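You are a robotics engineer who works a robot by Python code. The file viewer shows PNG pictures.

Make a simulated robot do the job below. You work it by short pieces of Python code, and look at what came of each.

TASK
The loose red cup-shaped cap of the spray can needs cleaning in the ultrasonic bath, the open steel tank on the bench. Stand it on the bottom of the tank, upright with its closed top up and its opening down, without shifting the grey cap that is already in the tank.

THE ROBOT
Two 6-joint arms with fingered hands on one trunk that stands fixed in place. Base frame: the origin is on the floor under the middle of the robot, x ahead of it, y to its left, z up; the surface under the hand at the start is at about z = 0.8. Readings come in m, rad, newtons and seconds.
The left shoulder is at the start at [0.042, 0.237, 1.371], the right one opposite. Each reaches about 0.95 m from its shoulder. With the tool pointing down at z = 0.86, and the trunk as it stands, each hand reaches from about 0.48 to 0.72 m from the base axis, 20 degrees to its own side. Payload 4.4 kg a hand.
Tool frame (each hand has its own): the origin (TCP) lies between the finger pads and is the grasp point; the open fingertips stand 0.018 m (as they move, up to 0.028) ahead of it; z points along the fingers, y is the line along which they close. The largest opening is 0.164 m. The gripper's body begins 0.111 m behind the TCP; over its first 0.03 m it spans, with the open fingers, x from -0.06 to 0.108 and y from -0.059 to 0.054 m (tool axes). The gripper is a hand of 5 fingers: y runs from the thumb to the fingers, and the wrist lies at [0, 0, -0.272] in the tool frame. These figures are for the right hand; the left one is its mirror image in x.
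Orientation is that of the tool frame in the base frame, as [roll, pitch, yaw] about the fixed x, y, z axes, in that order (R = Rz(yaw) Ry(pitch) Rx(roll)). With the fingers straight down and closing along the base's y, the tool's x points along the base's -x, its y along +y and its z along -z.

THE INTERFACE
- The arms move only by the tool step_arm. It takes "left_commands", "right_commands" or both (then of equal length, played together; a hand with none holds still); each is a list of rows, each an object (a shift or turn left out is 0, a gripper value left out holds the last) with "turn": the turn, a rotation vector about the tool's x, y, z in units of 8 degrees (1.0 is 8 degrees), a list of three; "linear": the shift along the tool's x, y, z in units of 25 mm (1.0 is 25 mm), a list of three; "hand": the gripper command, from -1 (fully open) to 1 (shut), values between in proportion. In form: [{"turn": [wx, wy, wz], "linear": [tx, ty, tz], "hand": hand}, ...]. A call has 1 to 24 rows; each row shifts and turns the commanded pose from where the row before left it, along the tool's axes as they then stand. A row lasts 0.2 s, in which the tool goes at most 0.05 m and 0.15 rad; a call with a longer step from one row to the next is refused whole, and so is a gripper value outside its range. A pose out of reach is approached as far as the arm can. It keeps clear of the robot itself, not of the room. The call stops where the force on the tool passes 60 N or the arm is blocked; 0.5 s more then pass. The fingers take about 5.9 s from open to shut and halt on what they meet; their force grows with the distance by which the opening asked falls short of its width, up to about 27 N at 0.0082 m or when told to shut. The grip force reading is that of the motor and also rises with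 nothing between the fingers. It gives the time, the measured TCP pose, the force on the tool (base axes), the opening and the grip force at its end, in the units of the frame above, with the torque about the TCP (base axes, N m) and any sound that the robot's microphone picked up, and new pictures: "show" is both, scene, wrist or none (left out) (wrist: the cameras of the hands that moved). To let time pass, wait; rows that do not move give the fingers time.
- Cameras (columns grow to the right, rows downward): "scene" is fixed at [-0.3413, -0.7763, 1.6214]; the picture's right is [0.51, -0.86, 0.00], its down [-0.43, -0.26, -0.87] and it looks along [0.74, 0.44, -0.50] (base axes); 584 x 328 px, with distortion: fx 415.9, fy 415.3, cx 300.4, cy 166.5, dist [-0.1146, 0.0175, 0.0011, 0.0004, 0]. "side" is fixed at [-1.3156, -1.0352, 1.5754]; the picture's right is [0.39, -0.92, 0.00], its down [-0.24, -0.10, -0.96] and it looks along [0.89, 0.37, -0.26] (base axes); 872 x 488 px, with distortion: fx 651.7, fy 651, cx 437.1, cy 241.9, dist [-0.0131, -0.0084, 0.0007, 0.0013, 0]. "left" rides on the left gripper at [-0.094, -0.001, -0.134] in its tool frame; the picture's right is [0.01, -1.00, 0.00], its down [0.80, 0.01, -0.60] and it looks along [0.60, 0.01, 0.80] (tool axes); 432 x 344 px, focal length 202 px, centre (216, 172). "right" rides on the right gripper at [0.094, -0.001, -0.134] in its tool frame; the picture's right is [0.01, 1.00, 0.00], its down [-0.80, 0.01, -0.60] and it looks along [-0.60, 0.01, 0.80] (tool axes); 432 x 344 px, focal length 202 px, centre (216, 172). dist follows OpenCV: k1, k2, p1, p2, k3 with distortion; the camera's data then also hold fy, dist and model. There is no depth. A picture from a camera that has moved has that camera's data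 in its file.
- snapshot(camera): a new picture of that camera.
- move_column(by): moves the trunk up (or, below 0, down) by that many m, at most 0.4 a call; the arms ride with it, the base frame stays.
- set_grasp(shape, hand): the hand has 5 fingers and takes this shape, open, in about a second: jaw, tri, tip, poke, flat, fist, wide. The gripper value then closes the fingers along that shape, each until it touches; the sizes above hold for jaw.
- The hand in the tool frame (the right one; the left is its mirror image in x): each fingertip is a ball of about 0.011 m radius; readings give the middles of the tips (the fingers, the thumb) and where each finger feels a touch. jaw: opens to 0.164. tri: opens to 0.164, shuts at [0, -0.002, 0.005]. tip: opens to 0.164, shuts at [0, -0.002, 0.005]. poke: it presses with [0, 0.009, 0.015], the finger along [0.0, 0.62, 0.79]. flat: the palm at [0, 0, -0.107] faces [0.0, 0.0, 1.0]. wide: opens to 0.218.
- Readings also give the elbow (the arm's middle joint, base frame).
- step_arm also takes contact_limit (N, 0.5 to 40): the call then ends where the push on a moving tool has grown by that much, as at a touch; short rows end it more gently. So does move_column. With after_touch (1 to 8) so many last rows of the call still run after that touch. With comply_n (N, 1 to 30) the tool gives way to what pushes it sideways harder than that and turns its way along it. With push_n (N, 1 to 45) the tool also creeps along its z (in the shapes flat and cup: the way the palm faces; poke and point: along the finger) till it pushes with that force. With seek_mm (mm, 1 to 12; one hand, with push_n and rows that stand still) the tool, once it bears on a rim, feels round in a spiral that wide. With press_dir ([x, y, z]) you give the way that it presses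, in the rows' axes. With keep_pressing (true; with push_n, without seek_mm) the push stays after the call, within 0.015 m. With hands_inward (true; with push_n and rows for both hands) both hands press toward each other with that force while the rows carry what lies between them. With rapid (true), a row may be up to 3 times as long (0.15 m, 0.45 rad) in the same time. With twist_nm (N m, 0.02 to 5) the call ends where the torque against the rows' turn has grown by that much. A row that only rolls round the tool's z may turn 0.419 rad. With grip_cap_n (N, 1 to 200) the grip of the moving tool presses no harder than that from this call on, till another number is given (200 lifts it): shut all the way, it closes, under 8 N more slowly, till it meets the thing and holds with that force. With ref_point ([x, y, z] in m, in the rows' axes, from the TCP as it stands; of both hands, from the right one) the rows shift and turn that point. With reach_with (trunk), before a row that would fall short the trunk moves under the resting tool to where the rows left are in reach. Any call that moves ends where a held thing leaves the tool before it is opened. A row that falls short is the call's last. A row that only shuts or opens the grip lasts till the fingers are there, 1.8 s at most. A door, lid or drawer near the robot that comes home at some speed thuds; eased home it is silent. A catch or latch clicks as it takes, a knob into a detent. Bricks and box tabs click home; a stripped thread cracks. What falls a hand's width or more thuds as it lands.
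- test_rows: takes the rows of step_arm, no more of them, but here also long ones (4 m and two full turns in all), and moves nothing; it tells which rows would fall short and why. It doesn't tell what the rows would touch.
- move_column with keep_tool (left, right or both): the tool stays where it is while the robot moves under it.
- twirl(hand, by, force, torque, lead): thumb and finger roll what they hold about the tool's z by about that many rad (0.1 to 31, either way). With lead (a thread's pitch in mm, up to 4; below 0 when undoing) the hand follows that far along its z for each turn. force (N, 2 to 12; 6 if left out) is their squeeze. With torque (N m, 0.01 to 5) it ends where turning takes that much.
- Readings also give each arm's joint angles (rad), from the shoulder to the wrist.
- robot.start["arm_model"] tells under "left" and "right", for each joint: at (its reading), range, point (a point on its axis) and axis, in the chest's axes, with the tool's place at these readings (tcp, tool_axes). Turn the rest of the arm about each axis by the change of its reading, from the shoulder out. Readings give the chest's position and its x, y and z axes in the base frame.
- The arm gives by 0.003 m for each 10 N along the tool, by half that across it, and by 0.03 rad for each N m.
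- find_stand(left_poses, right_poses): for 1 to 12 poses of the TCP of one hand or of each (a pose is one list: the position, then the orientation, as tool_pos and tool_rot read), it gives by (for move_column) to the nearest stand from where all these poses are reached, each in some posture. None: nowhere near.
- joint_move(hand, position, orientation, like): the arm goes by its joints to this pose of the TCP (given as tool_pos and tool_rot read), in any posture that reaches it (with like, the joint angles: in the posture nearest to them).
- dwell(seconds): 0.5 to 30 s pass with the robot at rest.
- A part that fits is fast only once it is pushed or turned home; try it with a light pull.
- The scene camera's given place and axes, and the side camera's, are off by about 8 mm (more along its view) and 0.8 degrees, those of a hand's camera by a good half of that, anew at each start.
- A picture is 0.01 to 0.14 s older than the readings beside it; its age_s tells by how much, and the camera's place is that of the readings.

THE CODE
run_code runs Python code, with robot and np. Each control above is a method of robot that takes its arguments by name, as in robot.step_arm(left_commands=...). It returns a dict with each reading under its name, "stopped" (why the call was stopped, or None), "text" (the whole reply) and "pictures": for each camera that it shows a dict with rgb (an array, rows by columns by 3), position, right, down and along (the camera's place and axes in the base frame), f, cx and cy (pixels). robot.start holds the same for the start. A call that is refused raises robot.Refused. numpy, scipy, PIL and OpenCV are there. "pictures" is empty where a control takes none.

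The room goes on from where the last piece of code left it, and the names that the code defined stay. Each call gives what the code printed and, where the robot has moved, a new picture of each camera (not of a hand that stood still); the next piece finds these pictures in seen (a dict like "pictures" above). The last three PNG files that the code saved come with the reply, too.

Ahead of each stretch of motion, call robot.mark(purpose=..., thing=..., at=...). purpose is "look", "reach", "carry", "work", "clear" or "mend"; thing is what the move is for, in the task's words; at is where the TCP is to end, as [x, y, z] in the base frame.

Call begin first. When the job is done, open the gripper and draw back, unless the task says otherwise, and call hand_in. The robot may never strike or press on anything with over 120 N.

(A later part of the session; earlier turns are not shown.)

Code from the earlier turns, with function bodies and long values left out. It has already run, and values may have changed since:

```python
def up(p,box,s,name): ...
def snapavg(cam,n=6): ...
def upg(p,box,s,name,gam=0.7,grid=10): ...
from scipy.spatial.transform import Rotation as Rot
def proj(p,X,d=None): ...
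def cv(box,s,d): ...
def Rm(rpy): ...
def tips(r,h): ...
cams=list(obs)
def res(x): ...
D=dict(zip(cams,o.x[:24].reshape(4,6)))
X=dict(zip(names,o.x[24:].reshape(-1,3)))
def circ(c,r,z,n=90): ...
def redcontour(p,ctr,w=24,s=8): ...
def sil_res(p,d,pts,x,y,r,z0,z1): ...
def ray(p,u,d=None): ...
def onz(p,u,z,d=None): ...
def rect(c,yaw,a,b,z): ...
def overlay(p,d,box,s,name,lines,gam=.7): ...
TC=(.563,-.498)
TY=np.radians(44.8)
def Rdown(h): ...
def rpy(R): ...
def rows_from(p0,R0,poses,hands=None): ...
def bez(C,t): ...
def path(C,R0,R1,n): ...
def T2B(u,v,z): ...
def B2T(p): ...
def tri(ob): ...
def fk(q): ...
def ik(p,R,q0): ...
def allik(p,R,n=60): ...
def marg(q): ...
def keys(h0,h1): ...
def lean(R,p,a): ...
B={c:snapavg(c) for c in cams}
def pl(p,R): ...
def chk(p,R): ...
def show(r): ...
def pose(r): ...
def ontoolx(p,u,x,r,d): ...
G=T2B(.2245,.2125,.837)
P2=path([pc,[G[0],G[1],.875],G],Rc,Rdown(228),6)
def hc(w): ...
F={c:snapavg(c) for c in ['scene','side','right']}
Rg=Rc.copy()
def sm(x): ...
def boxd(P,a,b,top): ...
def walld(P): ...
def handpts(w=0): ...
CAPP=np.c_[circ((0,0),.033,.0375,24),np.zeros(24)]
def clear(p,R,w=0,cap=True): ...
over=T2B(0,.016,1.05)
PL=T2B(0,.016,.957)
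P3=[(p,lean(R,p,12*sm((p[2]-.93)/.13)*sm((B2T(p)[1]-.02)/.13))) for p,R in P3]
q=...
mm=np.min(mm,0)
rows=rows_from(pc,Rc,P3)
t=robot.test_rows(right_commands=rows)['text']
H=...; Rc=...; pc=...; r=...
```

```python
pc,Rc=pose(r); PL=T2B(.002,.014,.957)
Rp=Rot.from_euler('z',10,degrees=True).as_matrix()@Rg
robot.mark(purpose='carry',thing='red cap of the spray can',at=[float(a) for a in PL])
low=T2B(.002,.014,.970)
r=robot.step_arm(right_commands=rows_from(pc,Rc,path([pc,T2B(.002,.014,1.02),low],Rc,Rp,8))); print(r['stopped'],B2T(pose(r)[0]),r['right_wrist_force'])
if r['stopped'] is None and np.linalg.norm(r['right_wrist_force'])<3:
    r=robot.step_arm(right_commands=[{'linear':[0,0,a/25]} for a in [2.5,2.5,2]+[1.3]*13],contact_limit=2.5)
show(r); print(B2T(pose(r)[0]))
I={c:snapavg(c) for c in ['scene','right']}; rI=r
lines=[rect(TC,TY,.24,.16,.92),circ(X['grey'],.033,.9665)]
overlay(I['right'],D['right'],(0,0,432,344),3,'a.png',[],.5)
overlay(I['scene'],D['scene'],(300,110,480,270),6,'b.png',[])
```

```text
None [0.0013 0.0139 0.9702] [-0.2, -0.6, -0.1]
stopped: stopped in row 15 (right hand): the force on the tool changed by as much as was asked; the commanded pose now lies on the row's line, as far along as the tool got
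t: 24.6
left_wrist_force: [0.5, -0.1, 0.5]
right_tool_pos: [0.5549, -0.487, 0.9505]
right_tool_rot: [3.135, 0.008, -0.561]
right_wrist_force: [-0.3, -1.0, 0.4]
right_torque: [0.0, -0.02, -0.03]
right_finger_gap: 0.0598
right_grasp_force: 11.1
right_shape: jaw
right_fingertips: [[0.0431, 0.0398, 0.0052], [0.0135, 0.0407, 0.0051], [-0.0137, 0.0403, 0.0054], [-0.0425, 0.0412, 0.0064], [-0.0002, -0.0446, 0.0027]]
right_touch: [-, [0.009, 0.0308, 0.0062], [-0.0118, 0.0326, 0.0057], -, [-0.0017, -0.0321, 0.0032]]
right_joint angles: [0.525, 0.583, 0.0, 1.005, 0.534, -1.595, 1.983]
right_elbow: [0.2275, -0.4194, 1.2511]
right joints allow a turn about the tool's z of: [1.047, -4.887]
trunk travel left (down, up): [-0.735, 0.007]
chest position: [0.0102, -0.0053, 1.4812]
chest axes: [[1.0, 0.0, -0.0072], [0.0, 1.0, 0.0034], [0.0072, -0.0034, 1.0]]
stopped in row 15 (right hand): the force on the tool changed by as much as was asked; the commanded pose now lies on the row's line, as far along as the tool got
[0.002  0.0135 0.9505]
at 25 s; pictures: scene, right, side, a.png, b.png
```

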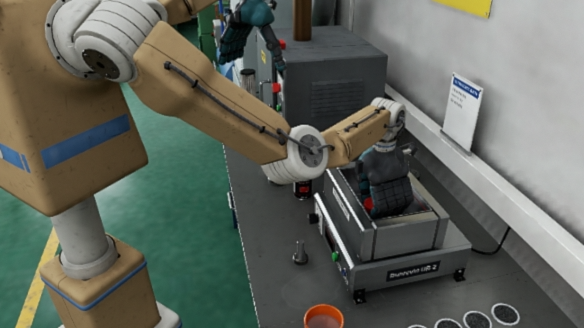

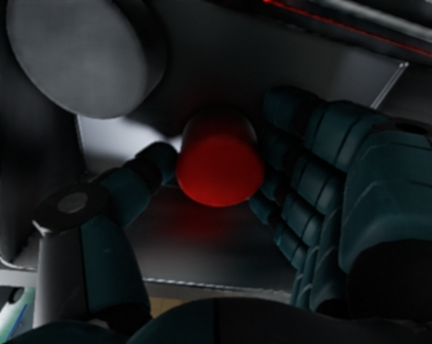

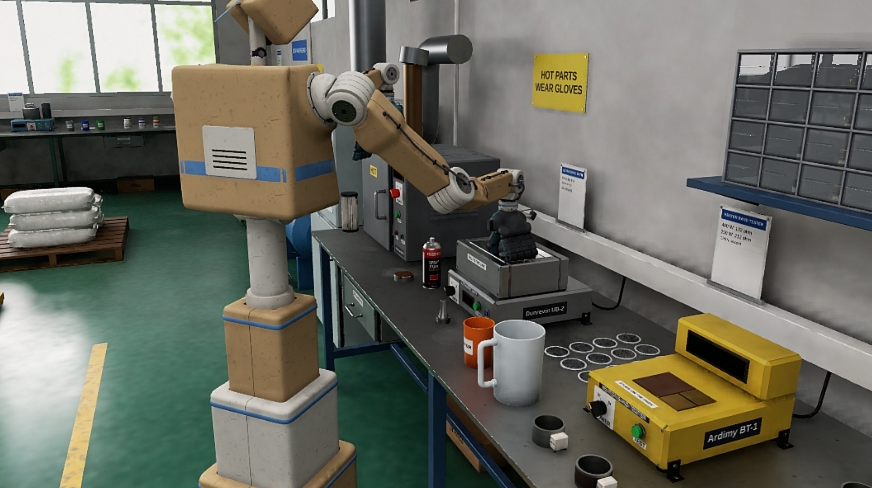

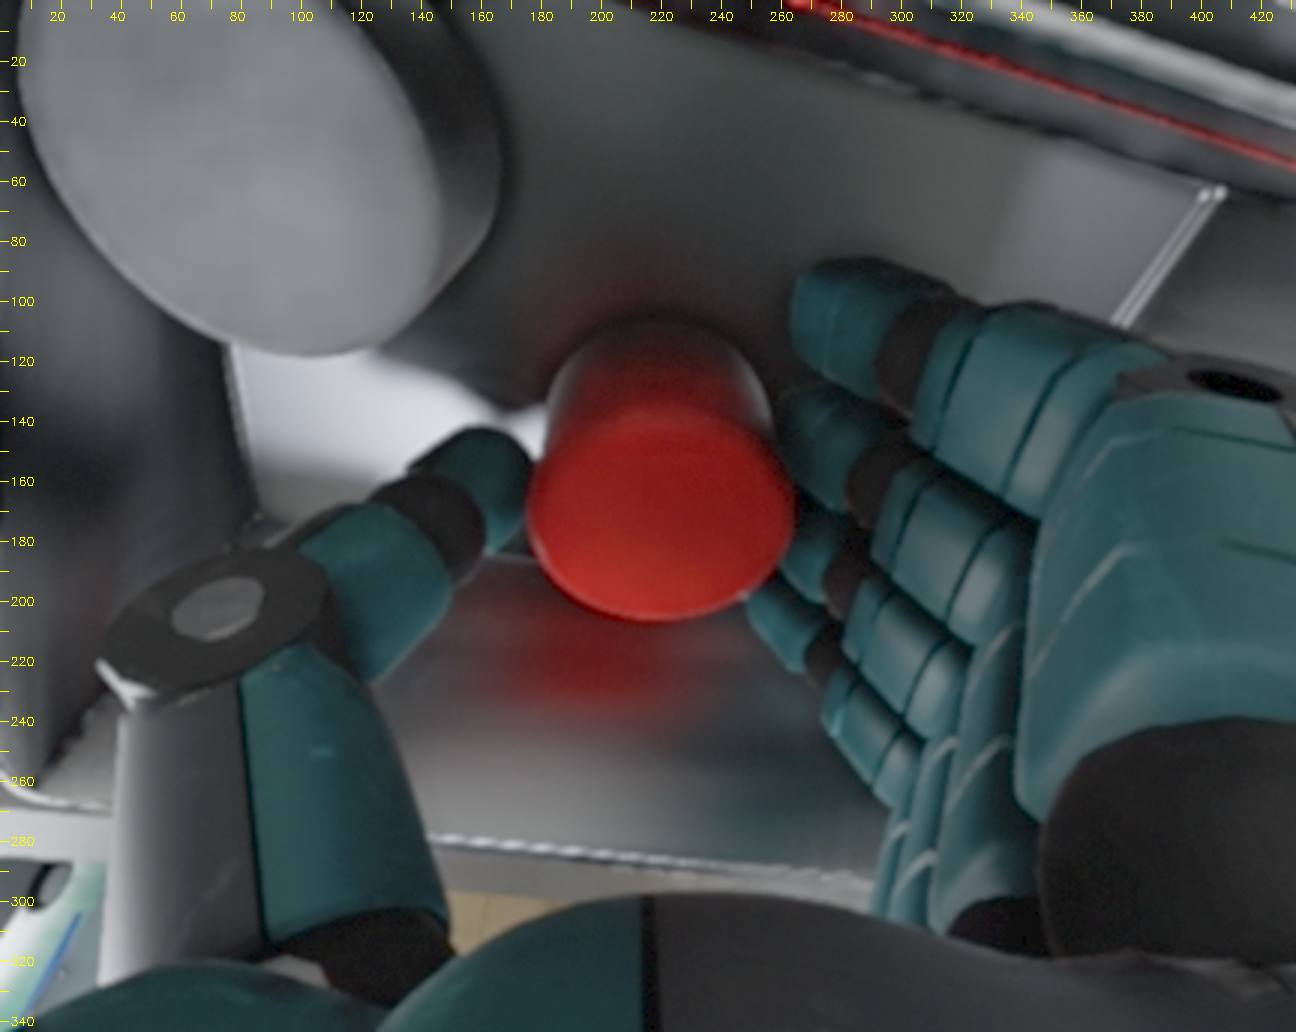

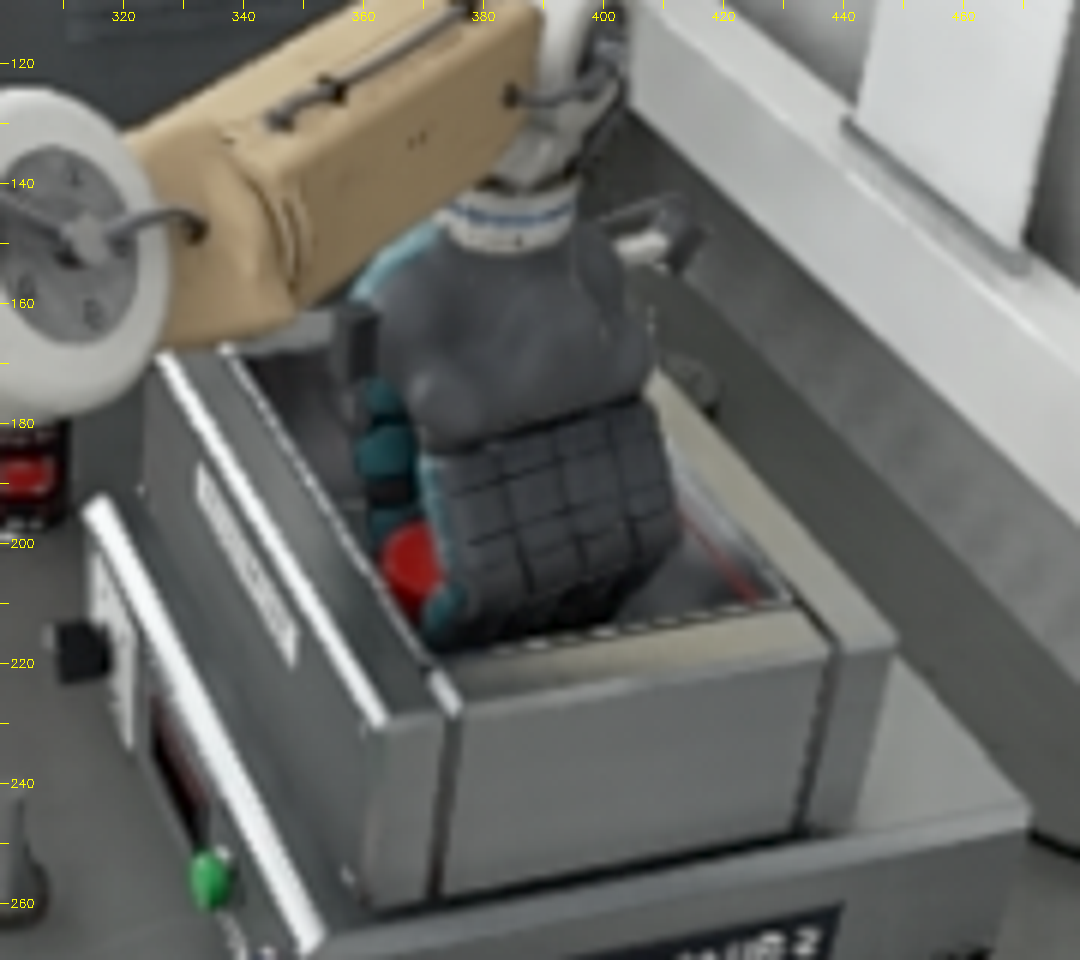

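```python
c1=tri([(I['right'],(403,64),D['right']),(H['right'],(335.5,44),D['right'])]); c2=tri([(I['right'],(85,172),D['right']),(H['right'],(120,126),D['right'])])
print(B2T(c1),B2T(c2))
pc,Rc=pose(r)
if abs((c1[2]+c2[2])/2-(pc[2]-.0365))<.008:
    out=T2B(.002,.02,1.11)
    P4=path([pc,pc+[0,0,.11],out],Rc,Rc,11)
    print(np.min([clear(p,R,.014,False) for p,R in [(pc,Rc)]+P4],0))
    rows=[{'hand':hc(.086)}]+rows_from(pc,Rc,P4)
    t=robot.test_rows(right_commands=rows)['text']; print(t)
    if t.startswith('every'):
        robot.mark(purpose='clear',thing='red cap of the spray can',at=[float(a) for a in out])
        r=robot.step_arm(right_commands=rows); show(r)
        J={c:snapavg(c) for c in cams}
        lines=[circ(X['grey'],.033,.9665),circ(PL,.032,.966)]
        overlay(J['right'],D['right'],(0,0,432,344),3,'a.png',lines,.55)
        overlay(J['scene'],D['scene'],(260,140,480,310),5,'b.png',lines)
        overlay(B['scene'],D['scene'],(260,140,480,310),5,'c.png',lines[:1])
```

```text
[-0.1159 -0.0778  0.9144] [0.123  0.0813 0.9136]
[0.0203 0.0231 0.2157 0.0223]
every row is in reach
right fingertips at the last pose, as now bent (base frame): [[0.564, -0.539, 1.106], [0.54, -0.523, 1.106], [0.516, -0.508, 1.106], [0.491, -0.493, 1.106], [0.572, -0.445, 1.108]]
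stopped: None
t: 28.5
left_wrist_force: [-0.1, 0.0, 0.0]
right_tool_pos: [0.5482, -0.4828, 1.1116]
right_tool_rot: [3.136, 0.003, -0.561]
right_wrist_force: [0.4, 0.2, 0.0]
right_torque: [0.02, -0.01, 0.0]
right_finger_gap: 0.0842
right_grasp_force: 0.0
right_shape: jaw
right_fingertips: [[0.0427, 0.0535, 0.0064], [0.0139, 0.0542, 0.0061], [-0.0142, 0.0543, 0.0069], [-0.0429, 0.0539, 0.0055], [-0.0002, -0.0566, 0.0026]]
right_joint angles: [0.567, 0.749, 0.0, 1.354, 0.719, -1.953, 2.149]
right_elbow: [0.2278, -0.4606, 1.2895]
right joints allow a turn about the tool's z of: [0.873, -5.061]
trunk travel left (down, up): [-0.735, 0.007]
chest position: [0.01, -0.0054, 1.4812]
chest axes: [[1.0, 0.0, -0.0071], [0.0, 1.0, 0.0035], [0.0071, -0.0035, 1.0]]
at 28 s; pictures: scene, right, side, a.png, b.png, c.png
```

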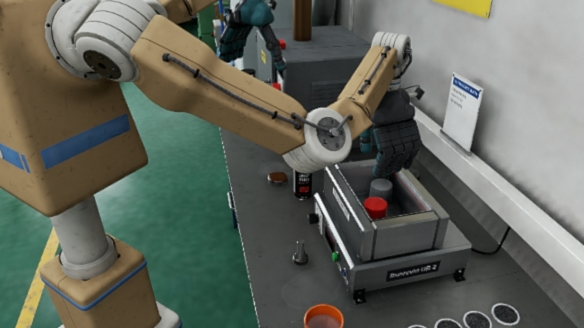

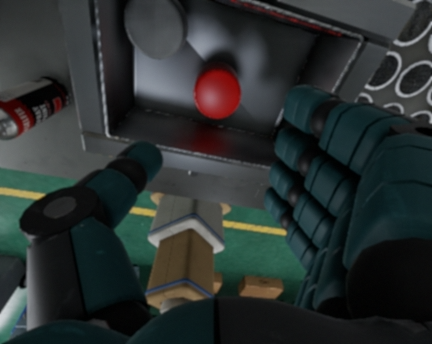

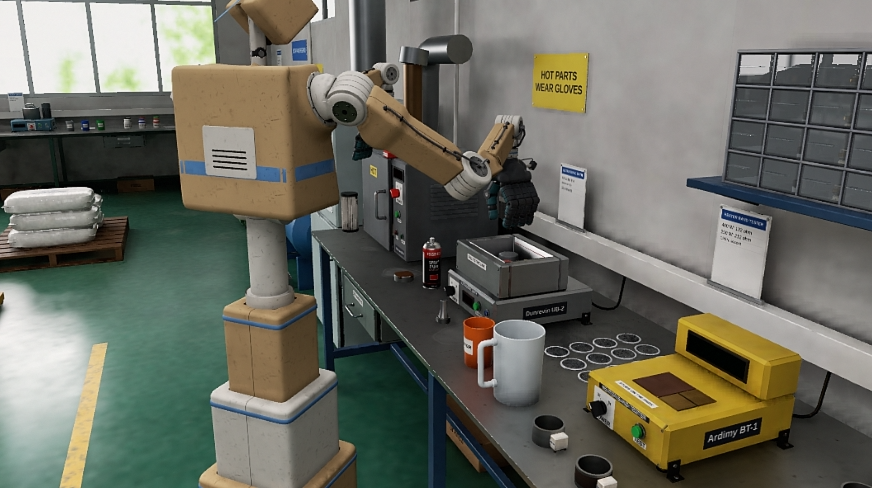

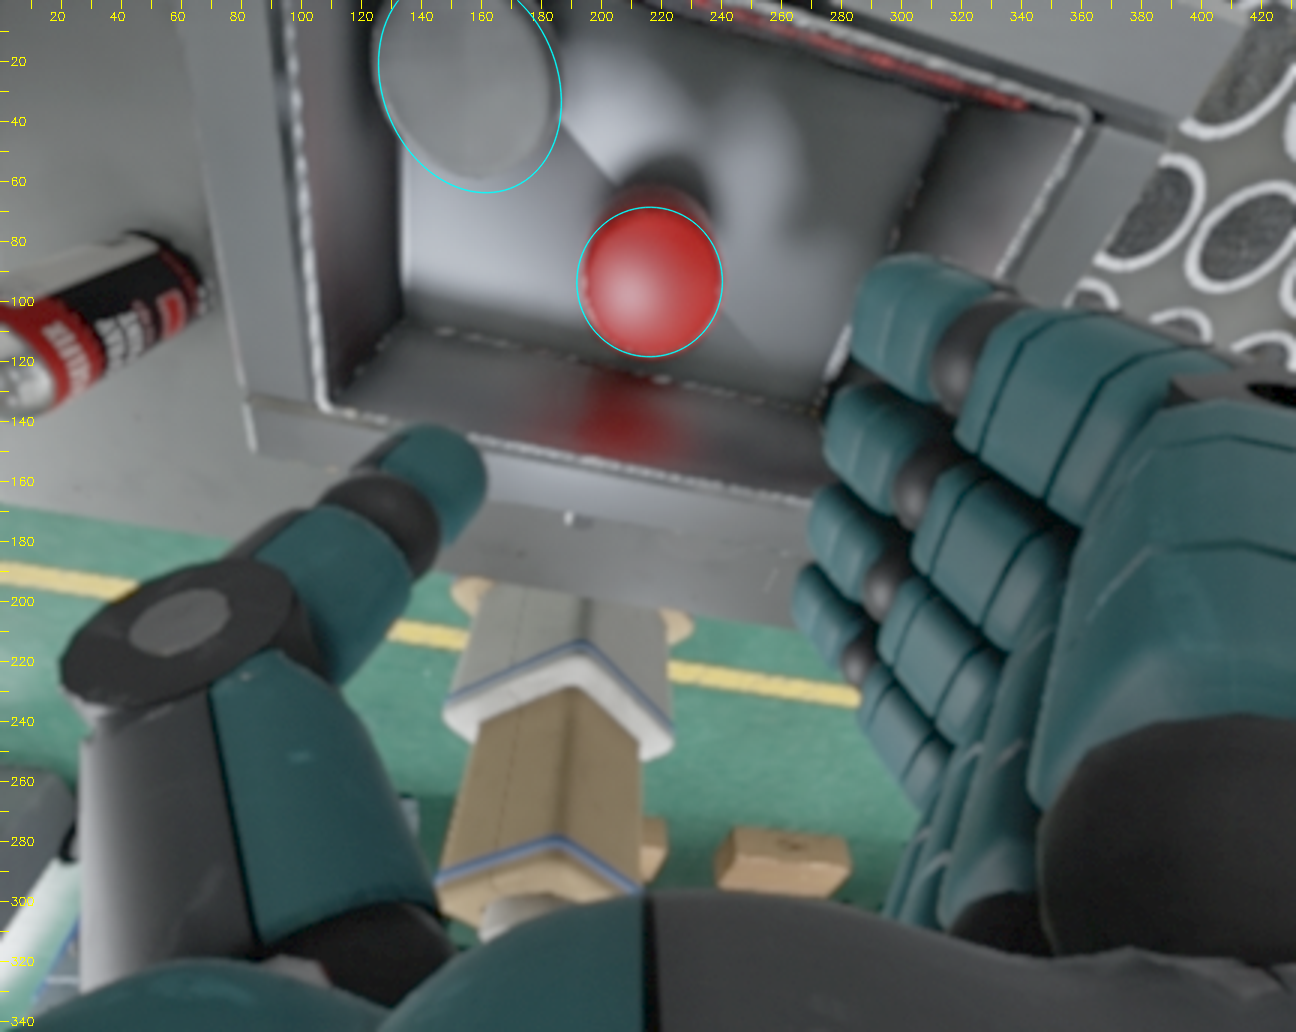

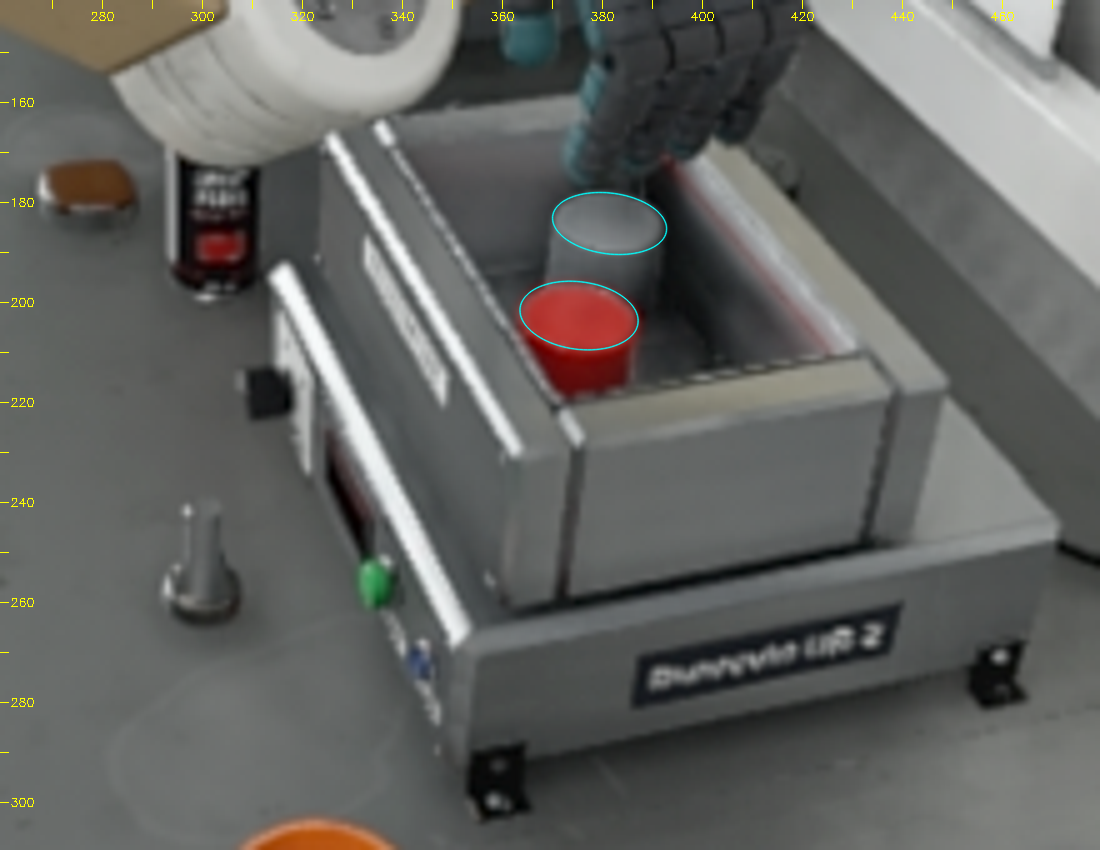

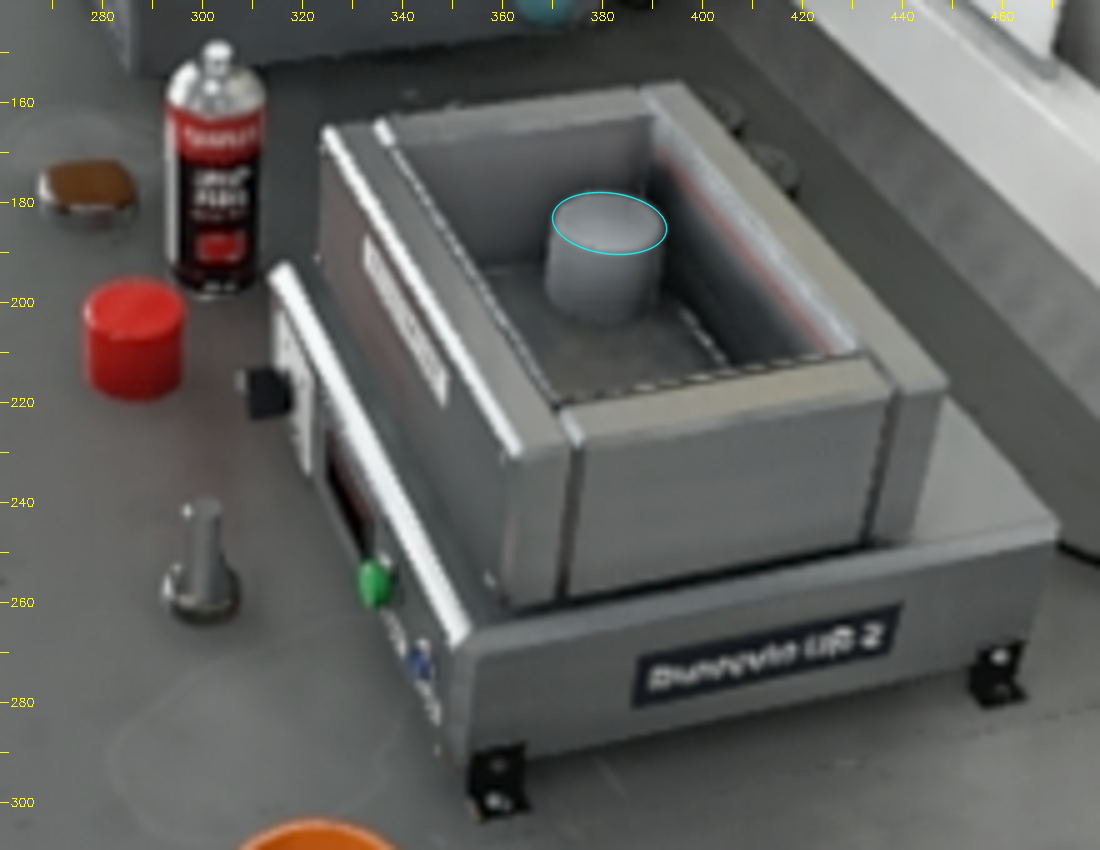

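Request:
hand_in()

```text
Handed in.
```

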